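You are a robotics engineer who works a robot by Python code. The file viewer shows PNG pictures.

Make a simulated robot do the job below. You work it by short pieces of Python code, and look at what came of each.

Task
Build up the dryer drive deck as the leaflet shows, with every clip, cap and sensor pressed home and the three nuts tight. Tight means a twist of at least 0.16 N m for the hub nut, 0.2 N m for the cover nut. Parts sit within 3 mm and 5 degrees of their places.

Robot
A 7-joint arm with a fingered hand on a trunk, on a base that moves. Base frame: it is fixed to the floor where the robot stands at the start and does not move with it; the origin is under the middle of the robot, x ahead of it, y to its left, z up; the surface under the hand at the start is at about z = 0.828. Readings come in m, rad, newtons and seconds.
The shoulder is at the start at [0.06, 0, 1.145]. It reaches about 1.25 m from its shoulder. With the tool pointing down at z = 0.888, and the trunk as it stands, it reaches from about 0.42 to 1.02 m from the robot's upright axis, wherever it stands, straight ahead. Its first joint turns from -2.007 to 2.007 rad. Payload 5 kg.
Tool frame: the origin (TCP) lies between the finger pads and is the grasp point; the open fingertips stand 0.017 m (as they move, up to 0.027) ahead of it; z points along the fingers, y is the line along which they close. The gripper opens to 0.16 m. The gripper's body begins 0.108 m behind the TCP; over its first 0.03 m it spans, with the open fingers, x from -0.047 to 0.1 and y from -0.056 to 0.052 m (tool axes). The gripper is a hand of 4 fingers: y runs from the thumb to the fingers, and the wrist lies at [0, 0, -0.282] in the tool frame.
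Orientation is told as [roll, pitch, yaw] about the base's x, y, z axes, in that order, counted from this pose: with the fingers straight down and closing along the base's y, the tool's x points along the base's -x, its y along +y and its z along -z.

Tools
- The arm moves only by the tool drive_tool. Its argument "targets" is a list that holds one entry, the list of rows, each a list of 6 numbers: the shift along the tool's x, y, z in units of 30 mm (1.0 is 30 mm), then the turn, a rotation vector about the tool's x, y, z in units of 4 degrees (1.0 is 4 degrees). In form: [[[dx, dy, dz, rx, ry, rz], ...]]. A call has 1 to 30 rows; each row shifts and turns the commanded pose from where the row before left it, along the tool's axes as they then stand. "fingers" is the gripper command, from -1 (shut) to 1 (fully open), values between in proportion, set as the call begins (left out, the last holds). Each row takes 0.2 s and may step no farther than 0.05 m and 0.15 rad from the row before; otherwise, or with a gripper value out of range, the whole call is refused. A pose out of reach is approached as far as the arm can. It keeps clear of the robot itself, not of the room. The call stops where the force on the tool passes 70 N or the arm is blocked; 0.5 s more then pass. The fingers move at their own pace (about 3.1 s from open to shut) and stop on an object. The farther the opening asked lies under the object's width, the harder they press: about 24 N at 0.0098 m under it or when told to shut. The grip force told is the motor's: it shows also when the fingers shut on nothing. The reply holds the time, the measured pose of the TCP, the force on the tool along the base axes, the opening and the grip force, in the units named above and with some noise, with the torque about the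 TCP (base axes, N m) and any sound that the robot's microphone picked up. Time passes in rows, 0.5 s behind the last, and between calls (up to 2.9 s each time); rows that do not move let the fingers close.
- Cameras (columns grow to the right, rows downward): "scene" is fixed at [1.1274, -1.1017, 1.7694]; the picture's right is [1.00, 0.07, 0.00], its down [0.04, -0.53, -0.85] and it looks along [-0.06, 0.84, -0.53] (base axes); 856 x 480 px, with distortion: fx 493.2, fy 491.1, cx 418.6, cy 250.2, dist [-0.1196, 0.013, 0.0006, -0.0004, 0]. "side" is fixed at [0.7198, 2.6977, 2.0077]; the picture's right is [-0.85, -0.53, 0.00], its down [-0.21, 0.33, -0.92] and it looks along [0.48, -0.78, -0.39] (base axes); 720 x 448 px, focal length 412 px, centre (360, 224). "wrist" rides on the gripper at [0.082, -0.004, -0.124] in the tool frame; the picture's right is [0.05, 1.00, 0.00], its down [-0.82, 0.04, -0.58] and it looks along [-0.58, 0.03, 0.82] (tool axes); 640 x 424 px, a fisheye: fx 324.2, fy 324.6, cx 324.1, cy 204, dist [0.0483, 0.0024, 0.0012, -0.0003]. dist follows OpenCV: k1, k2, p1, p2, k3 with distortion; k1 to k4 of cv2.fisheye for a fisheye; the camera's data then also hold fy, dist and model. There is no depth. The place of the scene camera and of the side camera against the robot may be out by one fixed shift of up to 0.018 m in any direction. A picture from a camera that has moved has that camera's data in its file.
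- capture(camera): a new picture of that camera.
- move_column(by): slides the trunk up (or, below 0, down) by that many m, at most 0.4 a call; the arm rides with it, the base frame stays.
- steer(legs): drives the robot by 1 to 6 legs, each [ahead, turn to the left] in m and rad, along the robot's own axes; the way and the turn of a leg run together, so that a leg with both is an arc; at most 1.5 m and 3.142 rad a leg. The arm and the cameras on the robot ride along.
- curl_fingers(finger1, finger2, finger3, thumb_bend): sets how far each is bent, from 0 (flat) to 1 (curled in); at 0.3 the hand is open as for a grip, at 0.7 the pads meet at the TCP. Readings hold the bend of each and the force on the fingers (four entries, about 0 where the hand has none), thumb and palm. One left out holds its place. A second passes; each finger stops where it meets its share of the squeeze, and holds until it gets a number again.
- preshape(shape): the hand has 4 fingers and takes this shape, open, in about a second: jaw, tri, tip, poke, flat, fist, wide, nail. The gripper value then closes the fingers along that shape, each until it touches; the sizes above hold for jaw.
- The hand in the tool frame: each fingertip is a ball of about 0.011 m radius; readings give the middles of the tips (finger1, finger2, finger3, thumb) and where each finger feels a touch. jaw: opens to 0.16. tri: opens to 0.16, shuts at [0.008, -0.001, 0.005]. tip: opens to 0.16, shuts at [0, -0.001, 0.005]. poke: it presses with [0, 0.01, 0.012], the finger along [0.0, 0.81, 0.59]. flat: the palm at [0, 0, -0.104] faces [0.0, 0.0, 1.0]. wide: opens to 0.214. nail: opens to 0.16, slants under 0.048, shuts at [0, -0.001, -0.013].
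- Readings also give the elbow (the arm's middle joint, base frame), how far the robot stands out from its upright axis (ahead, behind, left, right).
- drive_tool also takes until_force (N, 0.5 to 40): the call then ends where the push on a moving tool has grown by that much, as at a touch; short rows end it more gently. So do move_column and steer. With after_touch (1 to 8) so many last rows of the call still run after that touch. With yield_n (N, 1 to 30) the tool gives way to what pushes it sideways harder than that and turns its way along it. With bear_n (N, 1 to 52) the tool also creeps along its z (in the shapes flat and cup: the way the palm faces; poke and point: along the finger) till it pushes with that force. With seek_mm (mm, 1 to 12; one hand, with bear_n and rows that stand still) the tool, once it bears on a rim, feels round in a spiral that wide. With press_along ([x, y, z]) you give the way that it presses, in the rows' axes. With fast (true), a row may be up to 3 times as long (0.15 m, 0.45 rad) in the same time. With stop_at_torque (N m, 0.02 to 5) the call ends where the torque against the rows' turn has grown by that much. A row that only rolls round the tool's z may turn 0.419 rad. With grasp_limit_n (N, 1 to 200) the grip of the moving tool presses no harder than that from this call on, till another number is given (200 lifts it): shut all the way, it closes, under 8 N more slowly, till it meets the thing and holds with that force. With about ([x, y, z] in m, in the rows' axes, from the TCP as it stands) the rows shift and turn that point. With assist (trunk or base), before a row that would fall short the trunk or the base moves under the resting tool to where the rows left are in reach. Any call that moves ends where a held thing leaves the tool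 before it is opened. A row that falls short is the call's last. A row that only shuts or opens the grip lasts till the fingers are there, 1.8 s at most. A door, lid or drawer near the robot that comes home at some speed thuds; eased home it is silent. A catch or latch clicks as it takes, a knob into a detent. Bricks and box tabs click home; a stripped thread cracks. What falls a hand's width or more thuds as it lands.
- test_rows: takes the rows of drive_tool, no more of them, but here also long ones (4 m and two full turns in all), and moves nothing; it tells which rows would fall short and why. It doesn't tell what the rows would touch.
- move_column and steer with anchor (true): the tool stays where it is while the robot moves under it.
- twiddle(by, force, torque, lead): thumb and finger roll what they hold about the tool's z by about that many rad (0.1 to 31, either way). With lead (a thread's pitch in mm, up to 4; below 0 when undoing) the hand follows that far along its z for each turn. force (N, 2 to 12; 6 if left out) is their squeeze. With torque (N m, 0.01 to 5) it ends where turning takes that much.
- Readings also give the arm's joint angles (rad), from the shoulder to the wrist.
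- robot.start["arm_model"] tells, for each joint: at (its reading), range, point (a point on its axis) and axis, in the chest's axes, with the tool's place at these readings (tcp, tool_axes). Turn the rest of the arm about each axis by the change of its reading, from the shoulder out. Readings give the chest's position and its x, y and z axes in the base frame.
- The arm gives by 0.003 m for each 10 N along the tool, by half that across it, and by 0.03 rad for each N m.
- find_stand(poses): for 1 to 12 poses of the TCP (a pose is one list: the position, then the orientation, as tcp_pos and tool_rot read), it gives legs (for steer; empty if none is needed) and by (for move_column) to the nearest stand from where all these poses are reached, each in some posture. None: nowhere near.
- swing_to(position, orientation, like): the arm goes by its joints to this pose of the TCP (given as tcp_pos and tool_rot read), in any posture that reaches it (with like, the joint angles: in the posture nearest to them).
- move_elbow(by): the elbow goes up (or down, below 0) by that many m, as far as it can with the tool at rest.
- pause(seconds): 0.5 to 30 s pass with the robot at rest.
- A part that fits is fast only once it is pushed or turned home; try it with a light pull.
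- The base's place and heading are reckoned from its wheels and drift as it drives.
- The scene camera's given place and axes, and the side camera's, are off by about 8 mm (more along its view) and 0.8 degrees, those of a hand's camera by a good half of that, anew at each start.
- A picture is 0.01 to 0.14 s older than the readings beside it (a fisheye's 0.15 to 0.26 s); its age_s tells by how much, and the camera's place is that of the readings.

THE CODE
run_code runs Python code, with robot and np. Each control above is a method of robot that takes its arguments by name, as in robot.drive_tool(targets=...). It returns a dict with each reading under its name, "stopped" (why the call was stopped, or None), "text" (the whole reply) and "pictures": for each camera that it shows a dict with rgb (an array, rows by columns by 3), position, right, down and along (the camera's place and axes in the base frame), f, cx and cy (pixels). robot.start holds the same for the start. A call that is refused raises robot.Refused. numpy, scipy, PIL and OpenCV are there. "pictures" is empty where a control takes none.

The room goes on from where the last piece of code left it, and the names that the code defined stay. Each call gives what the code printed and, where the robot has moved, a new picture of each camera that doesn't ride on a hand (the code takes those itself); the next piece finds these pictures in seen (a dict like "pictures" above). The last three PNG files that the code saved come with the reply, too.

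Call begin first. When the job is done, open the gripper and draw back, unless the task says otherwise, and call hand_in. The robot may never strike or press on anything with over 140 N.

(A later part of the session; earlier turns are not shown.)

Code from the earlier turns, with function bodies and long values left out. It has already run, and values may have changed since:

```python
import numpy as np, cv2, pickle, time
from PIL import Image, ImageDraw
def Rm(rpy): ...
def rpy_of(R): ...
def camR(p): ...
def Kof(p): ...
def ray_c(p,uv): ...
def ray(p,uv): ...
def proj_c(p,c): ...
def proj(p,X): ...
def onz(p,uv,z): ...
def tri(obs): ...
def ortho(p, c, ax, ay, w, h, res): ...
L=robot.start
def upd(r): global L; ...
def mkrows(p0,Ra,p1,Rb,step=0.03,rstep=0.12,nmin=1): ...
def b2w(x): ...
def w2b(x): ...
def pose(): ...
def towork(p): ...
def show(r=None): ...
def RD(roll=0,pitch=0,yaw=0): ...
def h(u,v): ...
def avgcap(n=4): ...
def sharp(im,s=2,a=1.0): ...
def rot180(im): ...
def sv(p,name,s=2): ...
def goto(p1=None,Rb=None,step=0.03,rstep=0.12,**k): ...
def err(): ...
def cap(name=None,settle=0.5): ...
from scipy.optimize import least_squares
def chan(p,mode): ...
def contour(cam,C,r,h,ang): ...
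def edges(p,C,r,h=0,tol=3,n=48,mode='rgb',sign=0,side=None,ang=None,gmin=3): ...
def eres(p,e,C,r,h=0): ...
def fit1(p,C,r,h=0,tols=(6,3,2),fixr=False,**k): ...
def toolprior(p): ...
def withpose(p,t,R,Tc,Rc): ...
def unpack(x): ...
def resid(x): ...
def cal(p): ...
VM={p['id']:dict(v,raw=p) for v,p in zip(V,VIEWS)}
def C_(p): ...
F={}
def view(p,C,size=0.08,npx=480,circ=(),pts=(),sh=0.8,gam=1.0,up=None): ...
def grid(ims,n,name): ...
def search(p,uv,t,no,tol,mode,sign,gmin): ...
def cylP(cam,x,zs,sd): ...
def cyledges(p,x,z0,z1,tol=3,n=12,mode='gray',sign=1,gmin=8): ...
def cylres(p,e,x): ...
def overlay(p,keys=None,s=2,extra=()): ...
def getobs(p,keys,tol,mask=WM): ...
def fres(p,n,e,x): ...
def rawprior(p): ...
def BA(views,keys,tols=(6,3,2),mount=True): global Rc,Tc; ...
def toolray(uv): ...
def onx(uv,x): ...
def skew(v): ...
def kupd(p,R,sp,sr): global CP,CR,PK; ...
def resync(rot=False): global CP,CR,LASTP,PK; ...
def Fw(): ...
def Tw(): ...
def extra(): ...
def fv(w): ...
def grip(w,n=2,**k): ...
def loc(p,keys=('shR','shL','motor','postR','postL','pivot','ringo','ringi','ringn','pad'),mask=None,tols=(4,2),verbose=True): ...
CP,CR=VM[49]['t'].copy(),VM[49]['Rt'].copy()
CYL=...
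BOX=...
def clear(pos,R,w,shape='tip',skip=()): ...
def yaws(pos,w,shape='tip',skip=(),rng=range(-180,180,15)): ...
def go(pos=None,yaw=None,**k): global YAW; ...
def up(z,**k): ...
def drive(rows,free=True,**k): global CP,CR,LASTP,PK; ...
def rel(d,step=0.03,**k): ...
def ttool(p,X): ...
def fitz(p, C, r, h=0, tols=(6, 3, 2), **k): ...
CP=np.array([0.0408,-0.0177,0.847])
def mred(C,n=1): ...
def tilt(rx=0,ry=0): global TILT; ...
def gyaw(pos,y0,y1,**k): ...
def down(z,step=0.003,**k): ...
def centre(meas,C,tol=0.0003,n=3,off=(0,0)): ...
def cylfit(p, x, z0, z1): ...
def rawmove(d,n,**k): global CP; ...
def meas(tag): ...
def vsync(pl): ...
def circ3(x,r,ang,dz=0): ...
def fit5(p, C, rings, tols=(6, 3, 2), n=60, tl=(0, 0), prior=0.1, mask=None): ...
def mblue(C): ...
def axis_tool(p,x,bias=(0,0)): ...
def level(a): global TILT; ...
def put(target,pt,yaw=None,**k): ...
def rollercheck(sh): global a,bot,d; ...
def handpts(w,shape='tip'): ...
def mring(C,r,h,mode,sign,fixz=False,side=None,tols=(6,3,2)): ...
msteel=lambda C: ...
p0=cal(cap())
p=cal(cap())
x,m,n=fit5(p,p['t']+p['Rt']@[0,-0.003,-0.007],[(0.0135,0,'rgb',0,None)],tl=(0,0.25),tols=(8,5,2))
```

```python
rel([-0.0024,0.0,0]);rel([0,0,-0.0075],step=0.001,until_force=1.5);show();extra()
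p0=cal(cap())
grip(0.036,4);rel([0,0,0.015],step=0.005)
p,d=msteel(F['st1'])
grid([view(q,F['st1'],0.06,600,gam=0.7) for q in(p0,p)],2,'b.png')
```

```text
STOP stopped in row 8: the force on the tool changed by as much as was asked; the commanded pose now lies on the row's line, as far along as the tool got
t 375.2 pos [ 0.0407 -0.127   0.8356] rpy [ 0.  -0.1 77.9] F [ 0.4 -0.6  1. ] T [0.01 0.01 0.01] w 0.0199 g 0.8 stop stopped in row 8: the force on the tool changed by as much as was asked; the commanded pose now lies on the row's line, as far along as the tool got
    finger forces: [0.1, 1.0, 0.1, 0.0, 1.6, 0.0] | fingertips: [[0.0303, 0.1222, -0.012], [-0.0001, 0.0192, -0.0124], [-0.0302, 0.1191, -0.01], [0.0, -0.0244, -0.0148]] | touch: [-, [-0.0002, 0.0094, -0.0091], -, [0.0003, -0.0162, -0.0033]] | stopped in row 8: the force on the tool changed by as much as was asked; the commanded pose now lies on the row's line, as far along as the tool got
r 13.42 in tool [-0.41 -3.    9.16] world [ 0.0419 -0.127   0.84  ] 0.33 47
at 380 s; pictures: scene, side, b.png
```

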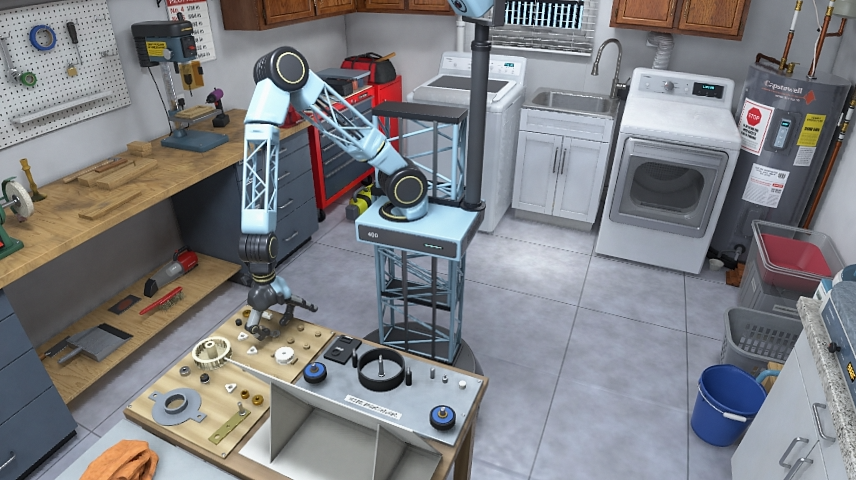

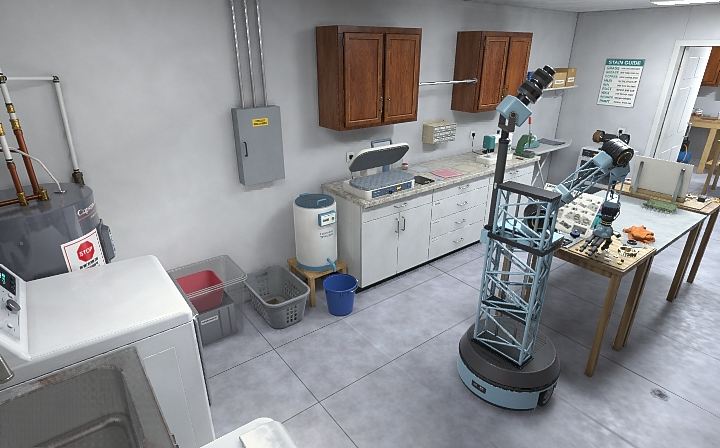

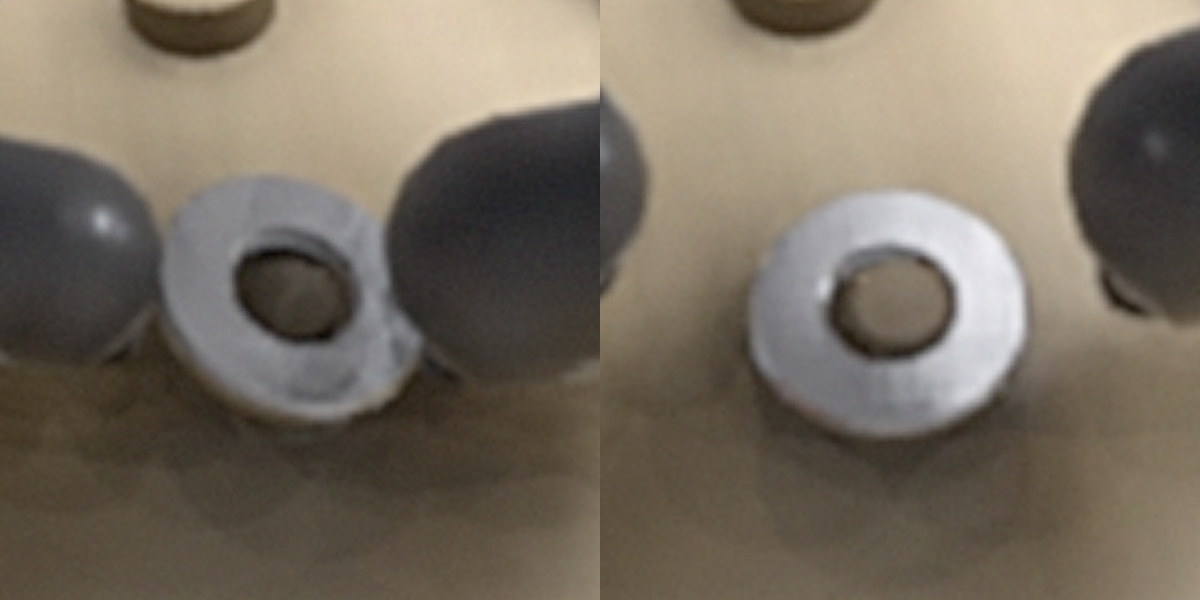

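```python
tilt(-1.5);grip(0.034,2)
W=np.array([0.0422,-0.1271,0.840])
put(W+[0,0,0.002],np.array([0,-0.0015,-0.012]))
p,d=centre(msteel,W,tol=0.0004,off=(0,-0.0012))
down(0.822,0.001,until_force=2.5);show();extra()
p,d=msteel(W);extra()
grip(0.0,6,grasp_limit_n=2.5);show();extra()
p0=cal(cap())
rel([0,0,0.005],step=0.001);show();extra()
p=cal(cap());upd(robot.pause(seconds=6));extra();p2=cal(cap())
grid([view(q,q['t']+q['Rt']@[0,0,-0.012],0.05,500,gam=0.7) for q in(p0,p,p2)],3,'b.png')
```

```text
r 13.22 in tool [  0.27  -1.02 -11.09] world [ 0.0416 -0.1273  0.84  ] 0.4 45
STOP stopped in row 6: the force on the tool changed by as much as was asked; the commanded pose now lies on the row's line, as far along as the tool got
t 383.2 pos [ 0.0403 -0.126   0.827 ] rpy [ 1.3  0.1 77.9] F [-0.5  0.2  1.9] T [ 0.   -0.06 -0.01] w 0.0342 g 0.1 stop stopped in row 6: the force on the tool changed by as much as was asked; the commanded pose now lies on the row's line, as far along as the tool got
    finger forces: [0.0, 0.0, 0.0, 0.0, 1.3, 0.0] | fingertips: [[0.0299, 0.1248, -0.0151], [-0.0002, 0.0271, -0.0124], [-0.0302, 0.1246, -0.0149], [0.0002, -0.0296, -0.0138]] | touch: [-, -, -, [0.0001, -0.0306, -0.0012]] | stopped in row 6: the force on the tool changed by as much as was asked; the commanded pose now lies on the row's line, as far along as the tool got
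r 13.23 in tool [  0.33  -0.13 -12.96] world [ 0.0407 -0.1272  0.84  ] 0.29 47
    finger forces: [0.0, 0.1, 0.0, 0.1, 1.3, 0.0] | fingertips: [[0.0299, 0.1248, -0.0151], [-0.0002, 0.0271, -0.0124], [-0.0302, 0.1246, -0.0149], [0.0002, -0.0296, -0.0138]] | touch: [-, -, -, [0.0001, -0.0304, -0.0009]]
t 385.7 pos [ 0.0403 -0.1261  0.8273] rpy [ 1.4  0.1 77.9] F [0.7 0.2 1. ] T [ 0.   -0.03  0.02] w 0.0234 g 2.8 stop None
    finger forces: [0.0, 2.1, 0.0, 0.1, 2.5, 0.0] | fingertips: [[0.0298, 0.1126, -0.0064], [0.0003, 0.0213, -0.0122], [-0.0296, 0.1125, -0.0059], [0.0009, -0.0264, -0.0149]] | touch: [-, [0.0005, 0.0129, -0.0122], -, [-0.0004, -0.0158, -0.0116]]
t 387.6 pos [ 0.0409 -0.1261  0.8317] rpy [ 1.4  0.1 78. ] F [ 0.5 -0.1  0.1] T [0.   0.   0.02] w 0.0233 g 2.4 stop None
    finger forces: [0.0, 2.1, 0.0, 0.1, 2.1, 0.0] | fingertips: [[0.0298, 0.1126, -0.0064], [0.0003, 0.0213, -0.0122], [-0.0296, 0.1125, -0.0059], [0.0009, -0.0264, -0.0149]] | touch: [-, [0.0002, 0.0125, -0.012], -, [0.0001, -0.0151, -0.0116]]
    finger forces: [0.0, 2.1, 0.0, 0.1, 2.2, 0.0] | fingertips: [[0.0298, 0.1126, -0.0064], [0.0003, 0.0213, -0.0122], [-0.0296, 0.1125, -0.0059], [0.0009, -0.0264, -0.0149]] | touch: [-, [0.0009, 0.0128, -0.0123], -, [-0.0002, -0.0154, -0.0125]]
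at 395 s; pictures: scene, side, b.png
```

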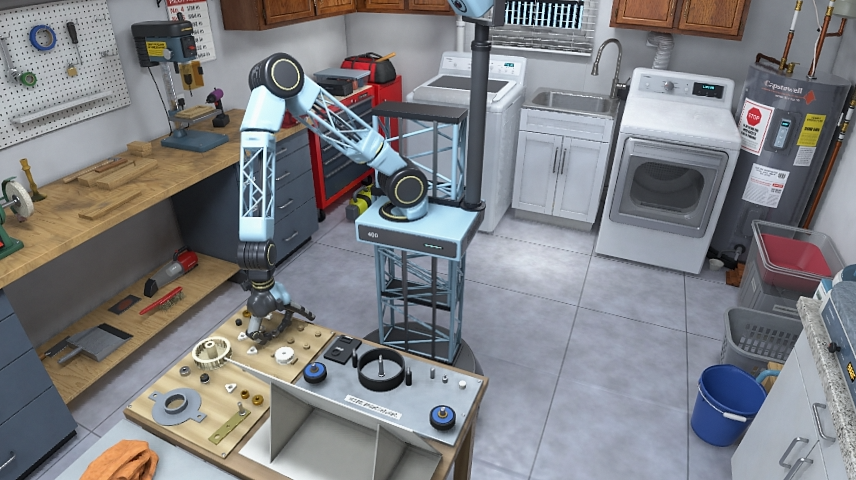

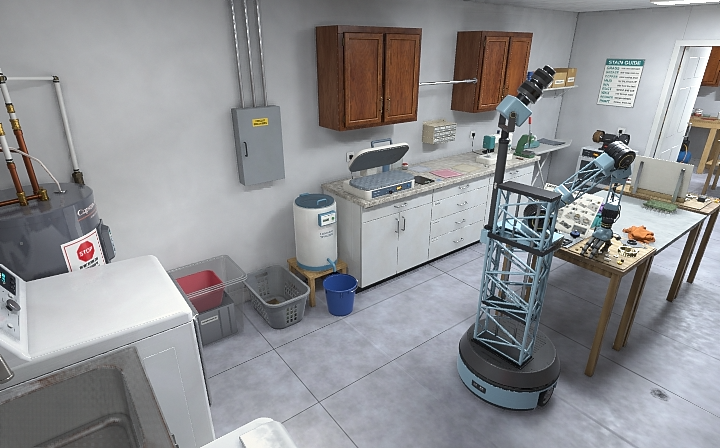

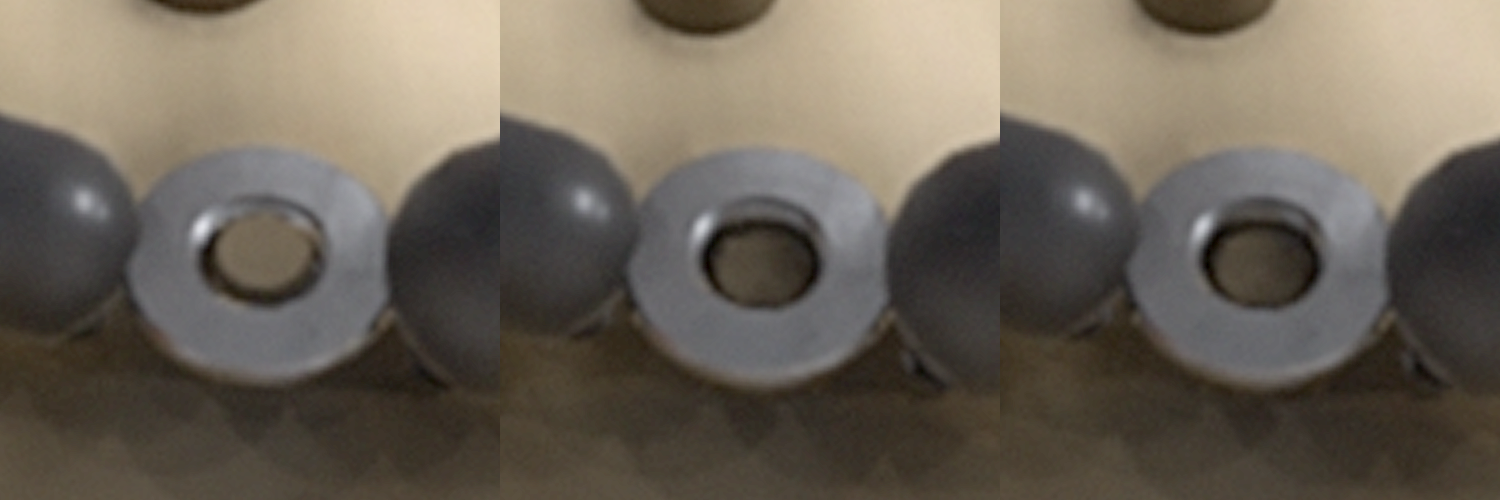

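```python
del CYL['st1'];CYL['peg8']=[*F['st1'][:2],.009,.84]
def held(p,r,h,zt,mode='rgb',sign=0,d0=(0,-0.0015),side=None,tols=(6,3,2)):
    C=p['t']+p['Rt']@[d0[0],d0[1],zt]
    e=fit1(p,C,r,h,mode=mode,sign=sign,side=side,tols=tols);d=ttool(p,np.r_[e['x'][:2],C[2]])
    print('held r',round(e['x'][2]*1000,2),(d*1000).round(2),np.median(abs(e['res'])).round(2),len(e['res']));return d
HD=held(p2,0.0135,0.002,-0.0127,'rb',1)
yaws([*F['shR'][:2],0.869],0.036,'nail',skip=['shR','rolR'],rng=range(70,120,5))
up(0.91,step=0.015);put([*F['shR'][:2],0.92],HD,88,step=0.02);put([*F['shR'][:2],0.897],HD,step=0.01)
KEYS=('motor','postR','postL','ringo','ringi','ringn','pivot','pad','pul','rolR','rolL')
def look(sh,ztop=0.8895,r=0.00575,size=0.05,name='a.png',keys=KEYS):
    p=cal(cap());pl=loc(p,keys=keys);W=pl['t']+pl['Rt']@HD
    print('part-post',((W-F[sh])*1000).round(2),'in tool',(ttool(pl,F[sh])*1000).round(2),'tool-CP',((pl['t']-CP)*1000).round(2))
    Image.fromarray(view(pl,W,size,700,gam=0.7,circ=[[*F[sh][:2],ztop,r]],pts=[W])).save(name);return pl,W
pl,W=look('shR');extra()
```

```text
held r 13.27 [  0.23  -0.99 -12.69] 0.35 36
70:-11(postR) 75:-9(postR) 80:1(postR) 85:8 90:11 95:10 100:7(sockS) 105:7(sockS) 110:7(sockS) 115:7(sockS)
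loc [ 0.74 -1.25 -0.95  0.12 -0.28 -1.77] [('motor', 14), ('ringo', 10), ('ringi', 17), ('ringn', 10), ('pad', 12), ('rolR', 28), ('rolL', 11)]
part-post [-0.21 -0.69  6.48] in tool [-0.47 -1.33 -6.21] tool-CP [ 0.21 -1.05 -1.15]
    finger forces: [0.1, 2.1, 0.0, 0.0, 2.0, 0.0] | fingertips: [[0.0298, 0.1126, -0.0064], [0.0003, 0.0213, -0.0122], [-0.0296, 0.1125, -0.0059], [0.0009, -0.0264, -0.0149]] | touch: [-, [0.0, 0.0119, -0.012], -, [-0.0004, -0.0144, -0.0117]]
at 401 s; pictures: scene, side, a.png
```

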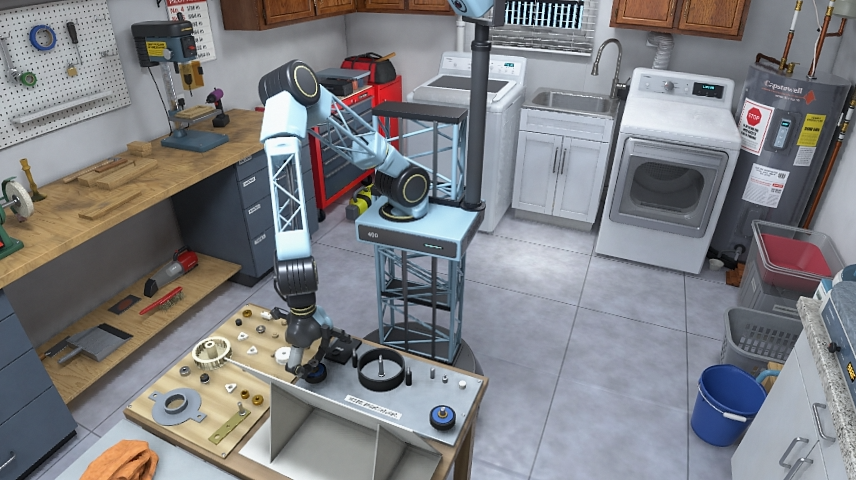

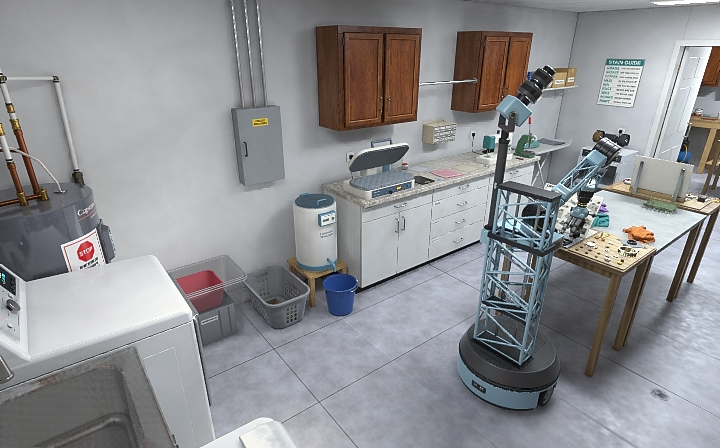

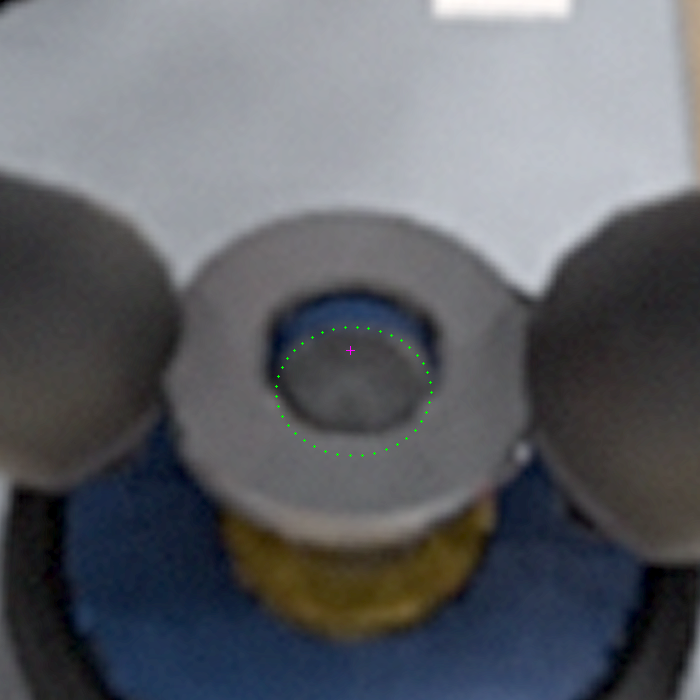

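```python
HD=HD+[0.0005,0,0.0003]
rel(CR@[-0.0010,-0.0002,0]-[0,0,0.002])
pl,W=look('shR');extra()
```

```text
loc [ 0.85 -0.64 -0.92 -0.17 -0.02 -1.1 ] [('motor', 12), ('ringo', 10), ('ringi', 15), ('ringn', 8), ('pad', 11), ('rolR', 23)]
part-post [ 0.88 -0.77  4.57] in tool [-0.01 -0.2  -7.8 ] tool-CP [ 0.8  -1.37 -0.9 ]
    finger forces: [0.0, 2.1, 0.0, 0.0, 2.0, 0.0] | fingertips: [[0.0298, 0.1126, -0.0064], [0.0003, 0.0213, -0.0122], [-0.0296, 0.1125, -0.0059], [0.0009, -0.0264, -0.0149]] | touch: [-, [-0.0004, 0.0116, -0.0119], -, [-0.0002, -0.0149, -0.0128]]
at 402 s; pictures: scene, side, a.png
```

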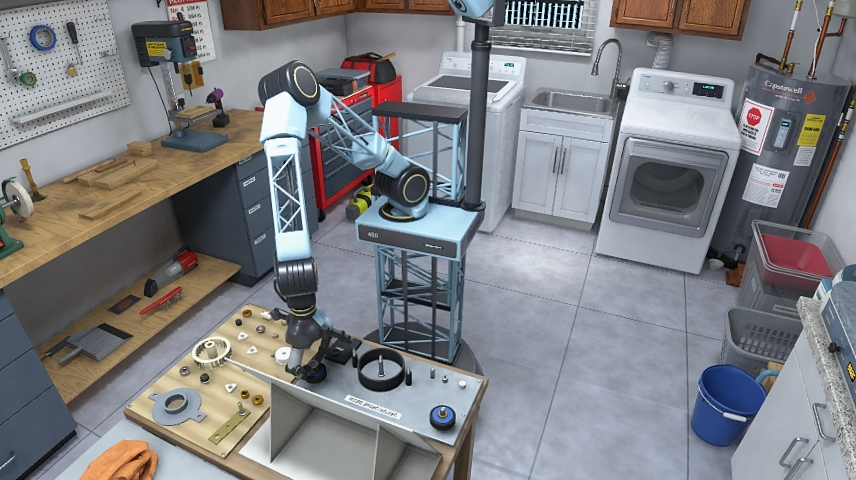

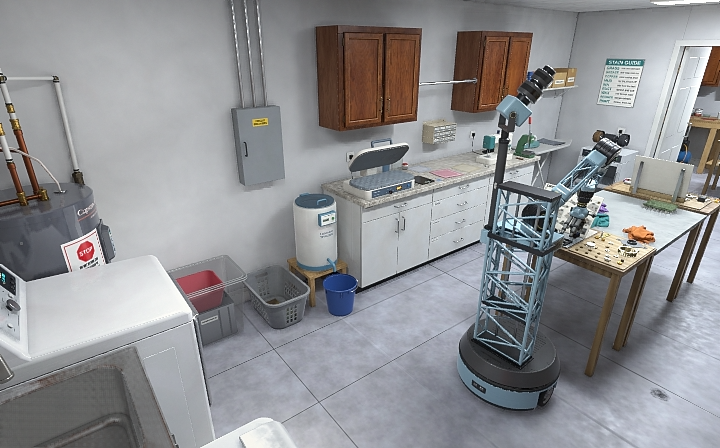

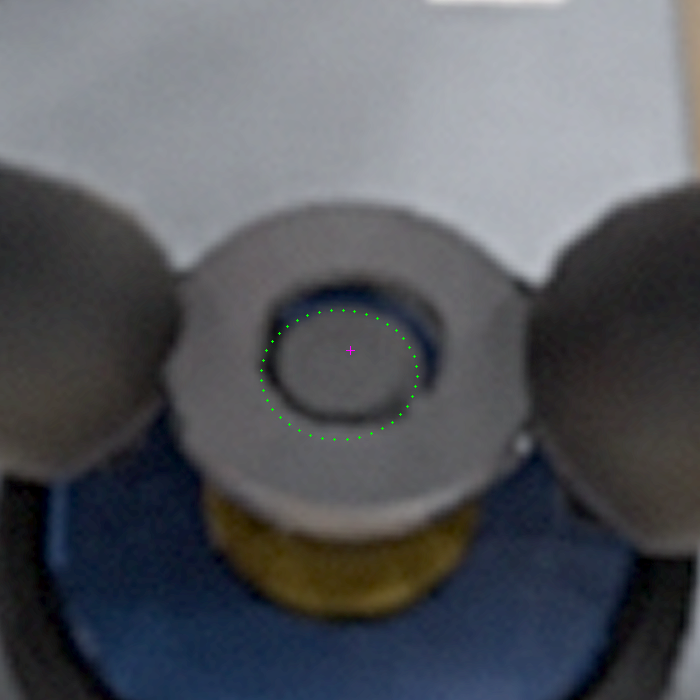

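```python
rel(CR@[-0.0004,0.0006,0]-[0,0,0.0005])
r=rel([0,0,-0.009],step=0.001,until_force=2);show();extra()
pl,W=look('shR')
```

```text
t 404.5 pos [0.1345 0.0826 0.8723] rpy [ 1.3  0.1 88.1] F [-0.2 -0.2  0.3] T [0.03 0.01 0.  ] w 0.0233 g 2.2 stop None
    finger forces: [0.1, 2.2, 0.0, 0.0, 2.2, 0.1] | fingertips: [[0.0298, 0.1126, -0.0064], [0.0003, 0.0213, -0.0122], [-0.0296, 0.1125, -0.0059], [0.0009, -0.0264, -0.0149]] | touch: [-, [0.0005, 0.0113, -0.0119], -, [-0.0001, -0.0148, -0.0121]]
loc [ 0.8  -0.92 -1.1   0.12  0.31 -1.07] [('motor', 12), ('ringo', 11), ('ringi', 15), ('ringn', 9), ('pad', 11), ('rolR', 28)]
part-post [ 0.13 -0.49 -5.67] in tool [  0.26  -0.71 -18.05] tool-CP [ 0.94 -1.1  -1.61]
at 405 s; pictures: scene, side, a.png
```

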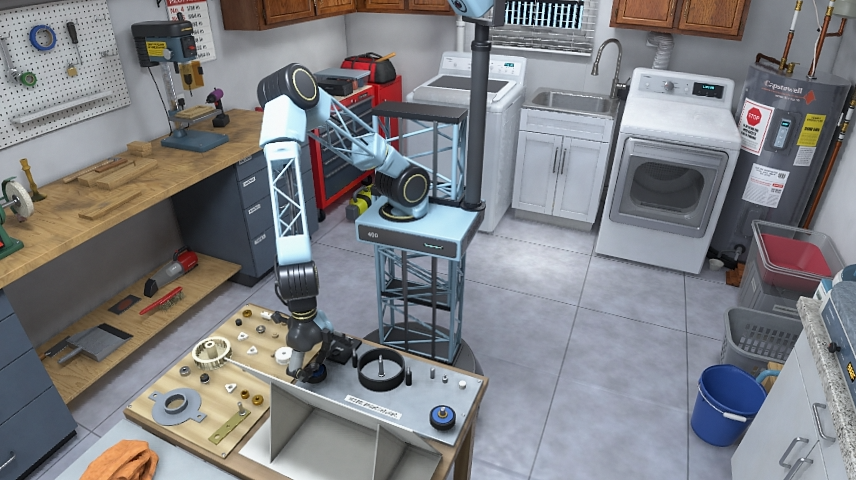

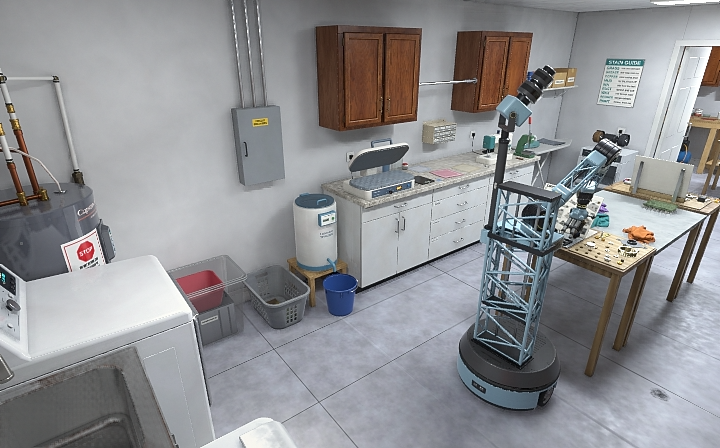

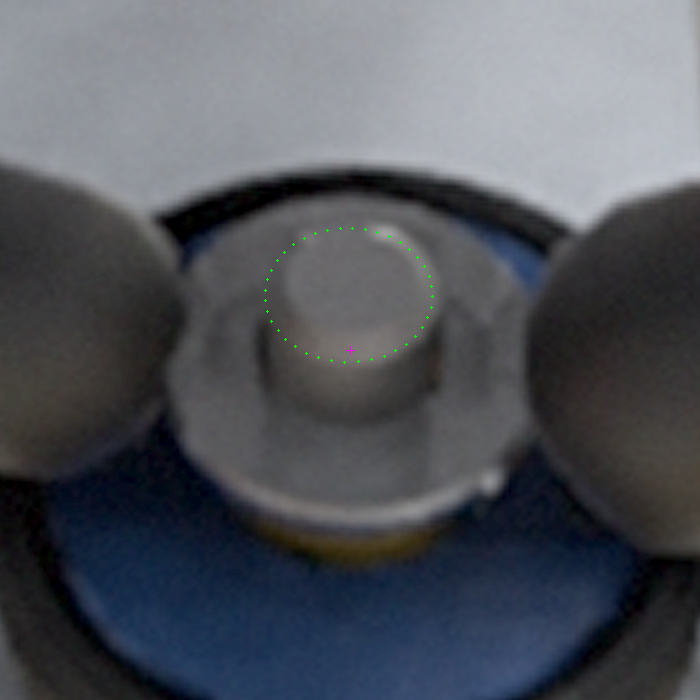

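```python
vsync(pl)
grip(0.036,4);up(0.92,step=0.02)
p=loc(cal(cap()),keys=KEYS);i0=view(p,[*F['shR'][:2],0.875],0.07,500,gam=0.7)
# clip model: rounded triangle
def tripts(x,n=7,dz=0,corner=True):
    # x: cx,cy,cz,theta(apex direction),apothem,corner radius
    P=[];N=[]
    a,rc=x[4],x[5];Rv=2*(a-rc)
    for k in range(3):
        th=x[3]+k*2*np.pi/3;nd=np.array([-np.cos(th),-np.sin(th),0]);td=np.array([-nd[1],nd[0],0])
        for s in np.linspace(-0.8,0.8,n): P.append(nd*a+td*s*(a-rc)*np.sqrt(3));N.append(nd)
        if corner:
            for q in(-0.6,0,0.6):
                v=np.array([np.cos(th+q),np.sin(th+q),0]);P.append(-nd*Rv+v*rc);N.append(v)
    return np.array(P)+np.r_[x[:2],x[2]+dz],np.array(N)
def triedges(p,x,tol):
    P,N=tripts(x);uv=proj(p,P);t=proj(p,P+1e-4*np.c_[-N[:,1],N[:,0],0*N[:,0]])-uv;t/=np.linalg.norm(t,axis=1)[:,None]
    no=np.c_[t[:,1],-t[:,0]];no*=np.sign((no*(proj(p,P+1e-4*N)-uv)).sum(1))[:,None]
    pts,ok,g=search(p,uv,t,no,tol,'blue',-1,4);return pts,no,ok
def fittri(vs,x,free=(0,1,2,3,4,5),tols=(5,3,2)):
    x=np.array(x,float);free=list(free)
    for tol in tols:
        ob=[(p,*triedges(p,x,tol)) for p in vs]
        def f(y):
            z=x.copy();z[free]=y;P=tripts(z)[0];return np.concatenate([((proj(p,P)-pts)*no).sum(1)[ok] for p,pts,no,ok in ob])
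        s=least_squares(f,x[free],loss='cauchy',f_scale=0.3,x_scale=np.array([1e-3,1e-3,1e-3,0.05,1e-3,1e-3])[free]);x[free]=s.x
    return x,np.median(abs(s.fun)),len(s.fun)
CL={};ims=[i0]
for n,th,ids in(('clipA',-5,(10,11,15,16,17,18,19,20,22,25,26,27)),('clipB',90,(10,11,15,16,17,18,19,20,22,23,25,26,27)),('clipC',-90,(9,10,15,17,20,22,23,24))):
    x,m,k=fittri([VM[i] for i in ids],[*F[n][:2],0.8355,np.radians(th),0.0097,0.003]);CL[n]=x;print(n,x[:3],np.degrees(x[3]),x[4:],m,k)
    ims.append(view(VM[ids[0]],x[:3],0.05,500,pts=tripts(x)[0],up=(1,0,0)))
grid(ims,2,'a.png')
```

```text
loc [ 0.61 -0.35 -0.07  1.78  0.62  0.53] [('motor', 22), ('ringo', 19), ('ringi', 17), ('ringn', 9), ('pad', 12), ('rolR', 48), ('rolL', 41)]
clipA [ 0.0891 -0.2105  0.8354] -8.660324210693148 [0.0103 0.0047] 0.13411041095238407 356
clipB [ 0.1234 -0.1431  0.8354] 92.69758240758027 [0.0102 0.0046] 0.1229572092603322 390
clipC [ 0.2576 -0.1016  0.8354] -85.43679321849369 [0.0103 0.0048] 0.13104111495781406 240
at 409 s; pictures: scene, side, a.png
```

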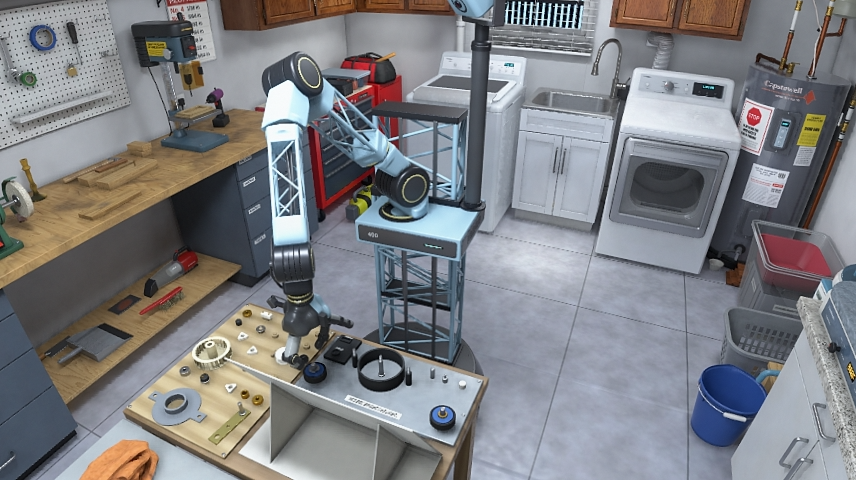

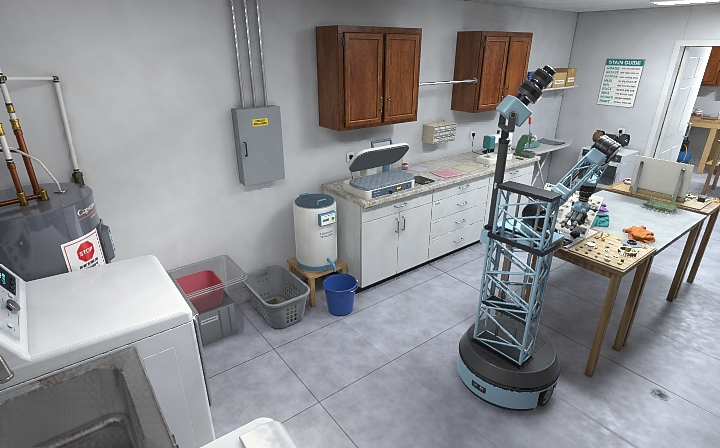

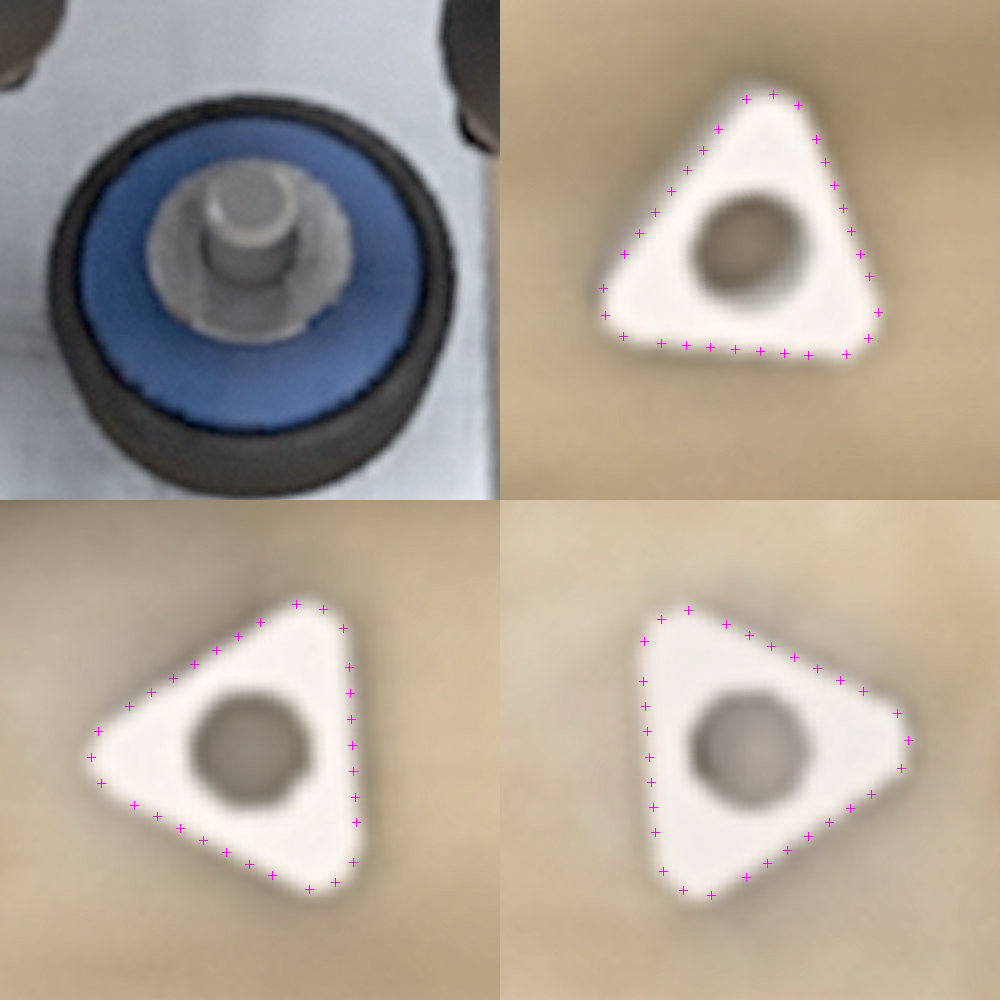

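```python
for n,x in CL.items():
    F[n]=x[:3].copy();CYL[n]=[*x[:2],0.0105,0.8355]
    for k in range(3):
        th=x[3]+k*2*np.pi/3;CYL[n+str(k)]=[x[0]+0.0118*np.cos(th),x[1]+0.0118*np.sin(th),0.0047,0.8355]
del CYL['fuse'];BOX['fuse']=[-0.0195,-0.006,-0.222,-0.185,0.845]
yaws([*F['st2'][:2],0.8275],0.034,'nail',skip=['st2'],rng=range(50,100,5))
grip(0.034,2)
up(0.93);W=F['st2'].copy();put(W+[0,0,0.06],np.array([0,-0.0015,-0.012]),77);put(W+[0,0,0.015],np.array([0,-0.0015,-0.012]))
p,d=centre(msteel,W,tol=0.0005,off=(0,-0.0012),n=2)
r=down(0.8305,0.003,until_force=2);assert not r['stopped']
p,d=centre(msteel,W,tol=0.0004,off=(0,-0.0012))
down(0.822,0.001,until_force=2.5);show();extra()
p,d=msteel(W);extra();sv(p,'a.png')
```

```text
50:-9(peg2) 55:-2(clipA1) 60:-3(clipA1) 65:-3(clipA1) 70:-3(clipA1) 75:-1(clipA1) 80:0(clipA1) 85:-1(fuse) 90:-4(fuse) 95:-6(fuse)
r 13.37 in tool [-0.17 -1.07  2.81] world [ 0.0436 -0.179   0.84  ] 0.41 47
r 13.31 in tool [  0.7   -1.44 -10.31] world [ 0.0433 -0.1797  0.84  ] 0.28 46
r 13.36 in tool [ -0.42  -0.69 -10.12] world [ 0.0436 -0.1796  0.84  ] 0.31 47
r 13.36 in tool [ -0.41  -0.71 -10.12] world [ 0.0435 -0.1794  0.84  ] 0.31 45
STOP stopped in row 5: the force on the tool changed by as much as was asked; the commanded pose now lies on the row's line, as far along as the tool got
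t 419.6 pos [ 0.0425 -0.1785  0.8279] rpy [ 1.6  0.2 76.9] F [-0.1 -1.2  1.4] T [ 0.01 -0.02 -0.04] w 0.0348 g 0.0 stop stopped in row 5: the force on the tool changed by as much as was asked; the commanded pose now lies on the row's line, as far along as the tool got
    finger forces: [0.0, 0.0, 0.0, 0.0, 0.8, 0.0] | fingertips: [[0.0301, 0.1246, -0.0145], [-0.0001, 0.0277, -0.0118], [-0.0305, 0.1234, -0.0154], [0.0002, -0.0301, -0.0141]] | touch: [-, -, -, [0.0004, -0.0296, -0.0022]] | stopped in row 5: the force on the tool changed by as much as was asked; the commanded pose now lies on the row's line, as far along as the tool got
r 13.29 in tool [  0.73  -1.36 -12.78] world [ 0.0438 -0.1795  0.84  ] 0.29 44
    finger forces: [0.0, 0.0, 0.1, 0.0, 0.7, 0.0] | fingertips: [[0.0301, 0.1246, -0.0145], [-0.0001, 0.0277, -0.0118], [-0.0305, 0.1234, -0.0154], [0.0002, -0.0301, -0.0141]] | touch: [-, -, -, [-0.0004, -0.0305, -0.0005]]
at 420 s; pictures: scene, side, a.png
```

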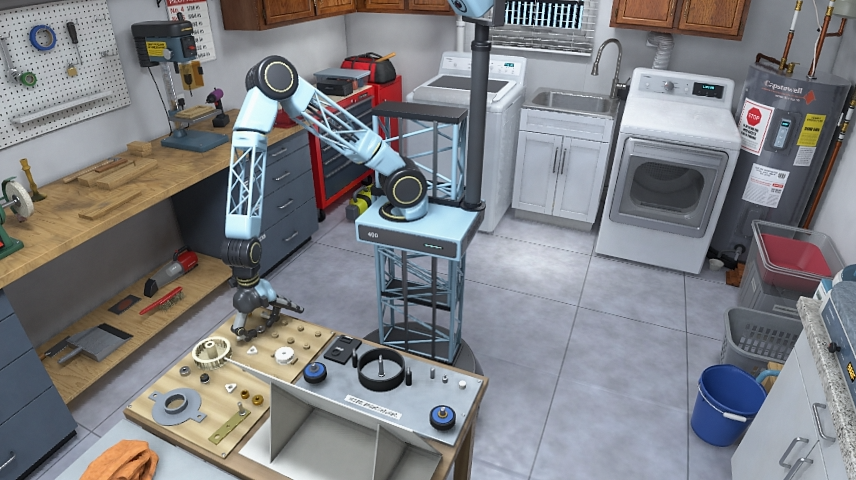

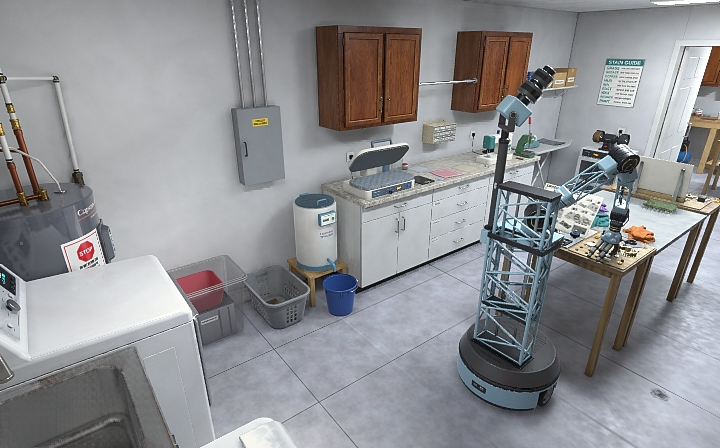

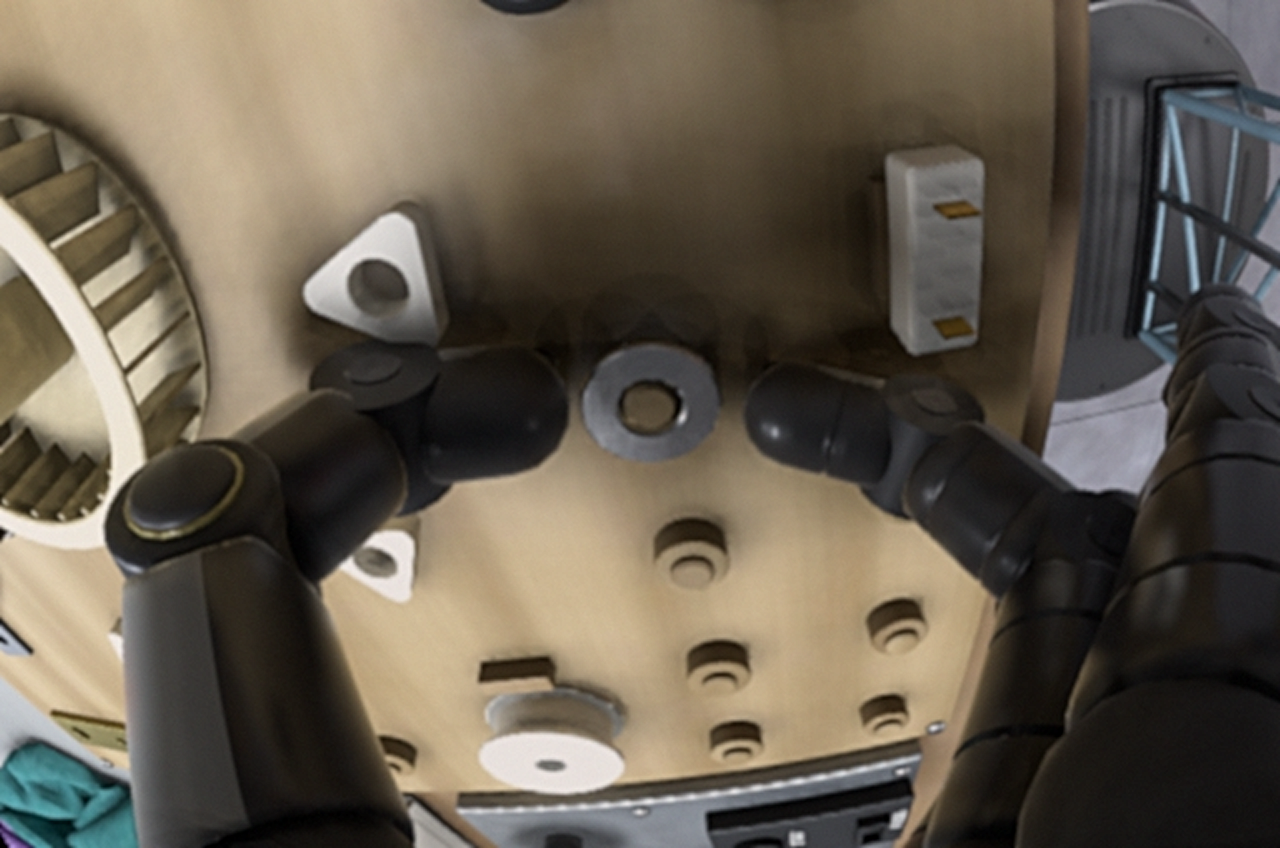

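```python
grip(0.0,6,grasp_limit_n=2.5);show();extra()
rel([0,0,0.005],step=0.001);show();extra()
upd(robot.pause(seconds=2));extra();p2=cal(cap())
HD=held(p2,0.0135,0.002,-0.0127,'rb',1)+[0.0004,0,0.0003]
Image.fromarray(view(p2,p2['t']+p2['Rt']@HD,0.05,500,gam=0.7)).save('b.png')
tc=L['touch'];print(tc)
if tc[3][2]<-0.0105:
    del CYL['st2'];CYL['peg9']=[*F['st2'][:2],.009,.84]
    up(0.935,step=0.015);put([*F['shL'][:2],0.945],HD,-15,step=0.025);put([*F['shL'][:2],0.896],HD,step=0.01)
    pl,W=look('shL');extra()
```

```text
t 422.1 pos [ 0.0425 -0.1776  0.8266] rpy [ 1.6  0.2 76.9] F [ 0.1 -0.3  0.5] T [0.01 0.03 0.  ] w 0.0228 g 2.5 stop None
    finger forces: [0.0, 2.2, 0.1, 0.0, 2.3, 0.0] | fingertips: [[0.0298, 0.1166, -0.0077], [0.0008, 0.0203, -0.011], [-0.0308, 0.1139, -0.0056], [0.0004, -0.0261, -0.0135]] | touch: [-, [0.0004, 0.0129, -0.0125], -, [-0.0001, -0.016, -0.013]]
t 423.4 pos [ 0.0427 -0.1796  0.8319] rpy [ 1.6  0.2 76.9] F [-0.6  0.1 -0.4] T [-0.    0.01  0.  ] w 0.0223 g 2.8 stop None
    finger forces: [0.0, 2.1, 0.0, 0.0, 2.2, 0.0] | fingertips: [[0.0298, 0.1166, -0.0077], [0.0008, 0.0203, -0.011], [-0.0308, 0.1139, -0.0056], [0.0004, -0.0261, -0.0135]] | touch: [-, [-0.0007, 0.0112, -0.0109], -, [0.0, -0.0159, -0.0133]]
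    finger forces: [0.1, 2.2, 0.1, 0.0, 2.1, 0.1] | fingertips: [[0.0298, 0.1166, -0.0077], [0.0008, 0.0203, -0.011], [-0.0308, 0.1139, -0.0056], [0.0004, -0.0261, -0.0135]] | touch: [-, [-0.0004, 0.012, -0.0108], -, [0.0003, -0.0157, -0.0131]]
held r 13.3 [  1.19  -1.67 -12.7 ] 0.27 37
[None, [0.0, 0.0114, -0.0114], None, [0.0, -0.0152, -0.013]]
loc [ 0.   -0.71  0.69  0.07  0.66 -2.  ] [('postL', 14), ('rolL', 35)]
part-post [ 1.73 -1.39  8.33] in tool [ 3.64 -1.03 -4.06] tool-CP [ 0.38 -1.    0.86]
    finger forces: [0.0, 2.0, 0.1, 0.0, 2.0, 0.0] | fingertips: [[0.0298, 0.1166, -0.0077], [0.0008, 0.0203, -0.011], [-0.0308, 0.1139, -0.0056], [0.0004, -0.0261, -0.0135]] | touch: [-, [0.0004, 0.0121, -0.0102], -, [0.0001, -0.0148, -0.0132]]
at 435 s; pictures: scene, side, b.png, a.png
```

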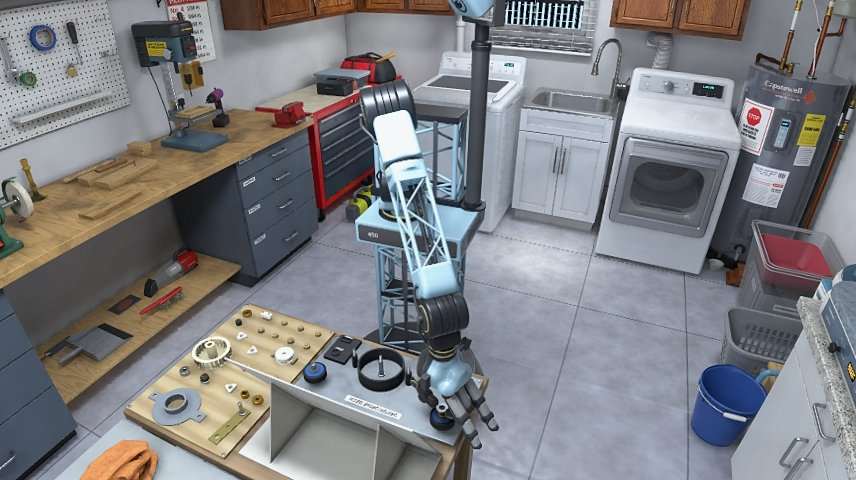

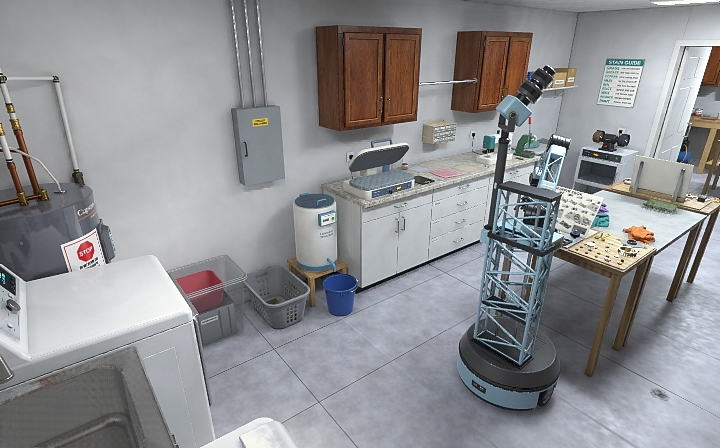

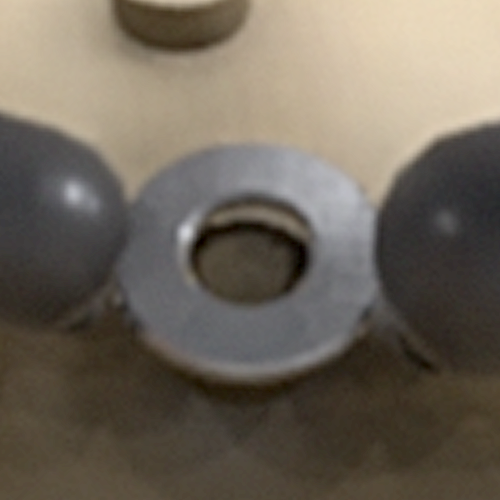

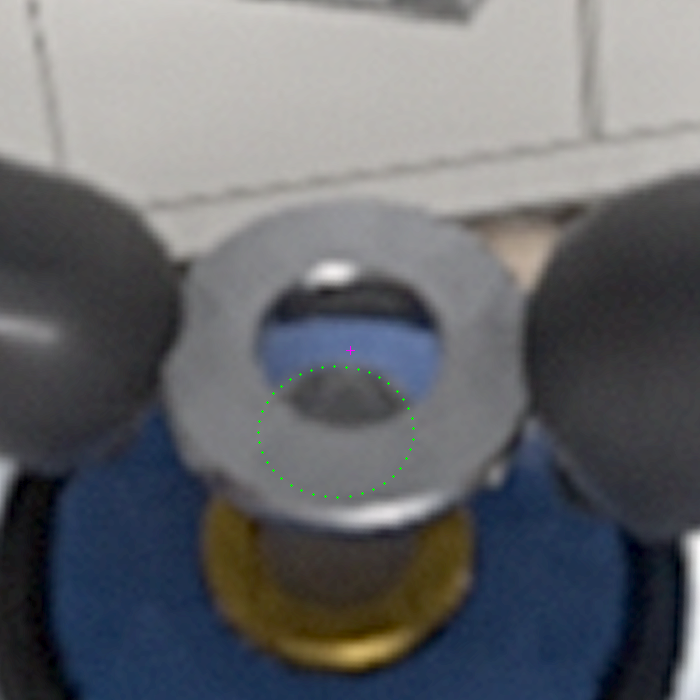

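```python
rel(CR@[0.0019,0.0003,0]-[0,0,0.0035])
pl,W=look('shL');extra()
```

```text
loc [ 0.58 -0.35  0.99 -0.    0.29 -1.82] [('postL', 14), ('rolL', 31)]
part-post [ 0.47 -0.52  5.43] in tool [ 2.2  -1.46 -6.97] tool-CP [ 0.64 -0.47  1.34]
    finger forces: [0.1, 2.1, 0.0, 0.0, 2.1, 0.0] | fingertips: [[0.0298, 0.1166, -0.0077], [0.0008, 0.0203, -0.011], [-0.0308, 0.1139, -0.0056], [0.0004, -0.0261, -0.0135]] | touch: [-, [-0.0006, 0.0123, -0.0108], -, [-0.0001, -0.0155, -0.0139]]
at 436 s; pictures: scene, side, a.png
```

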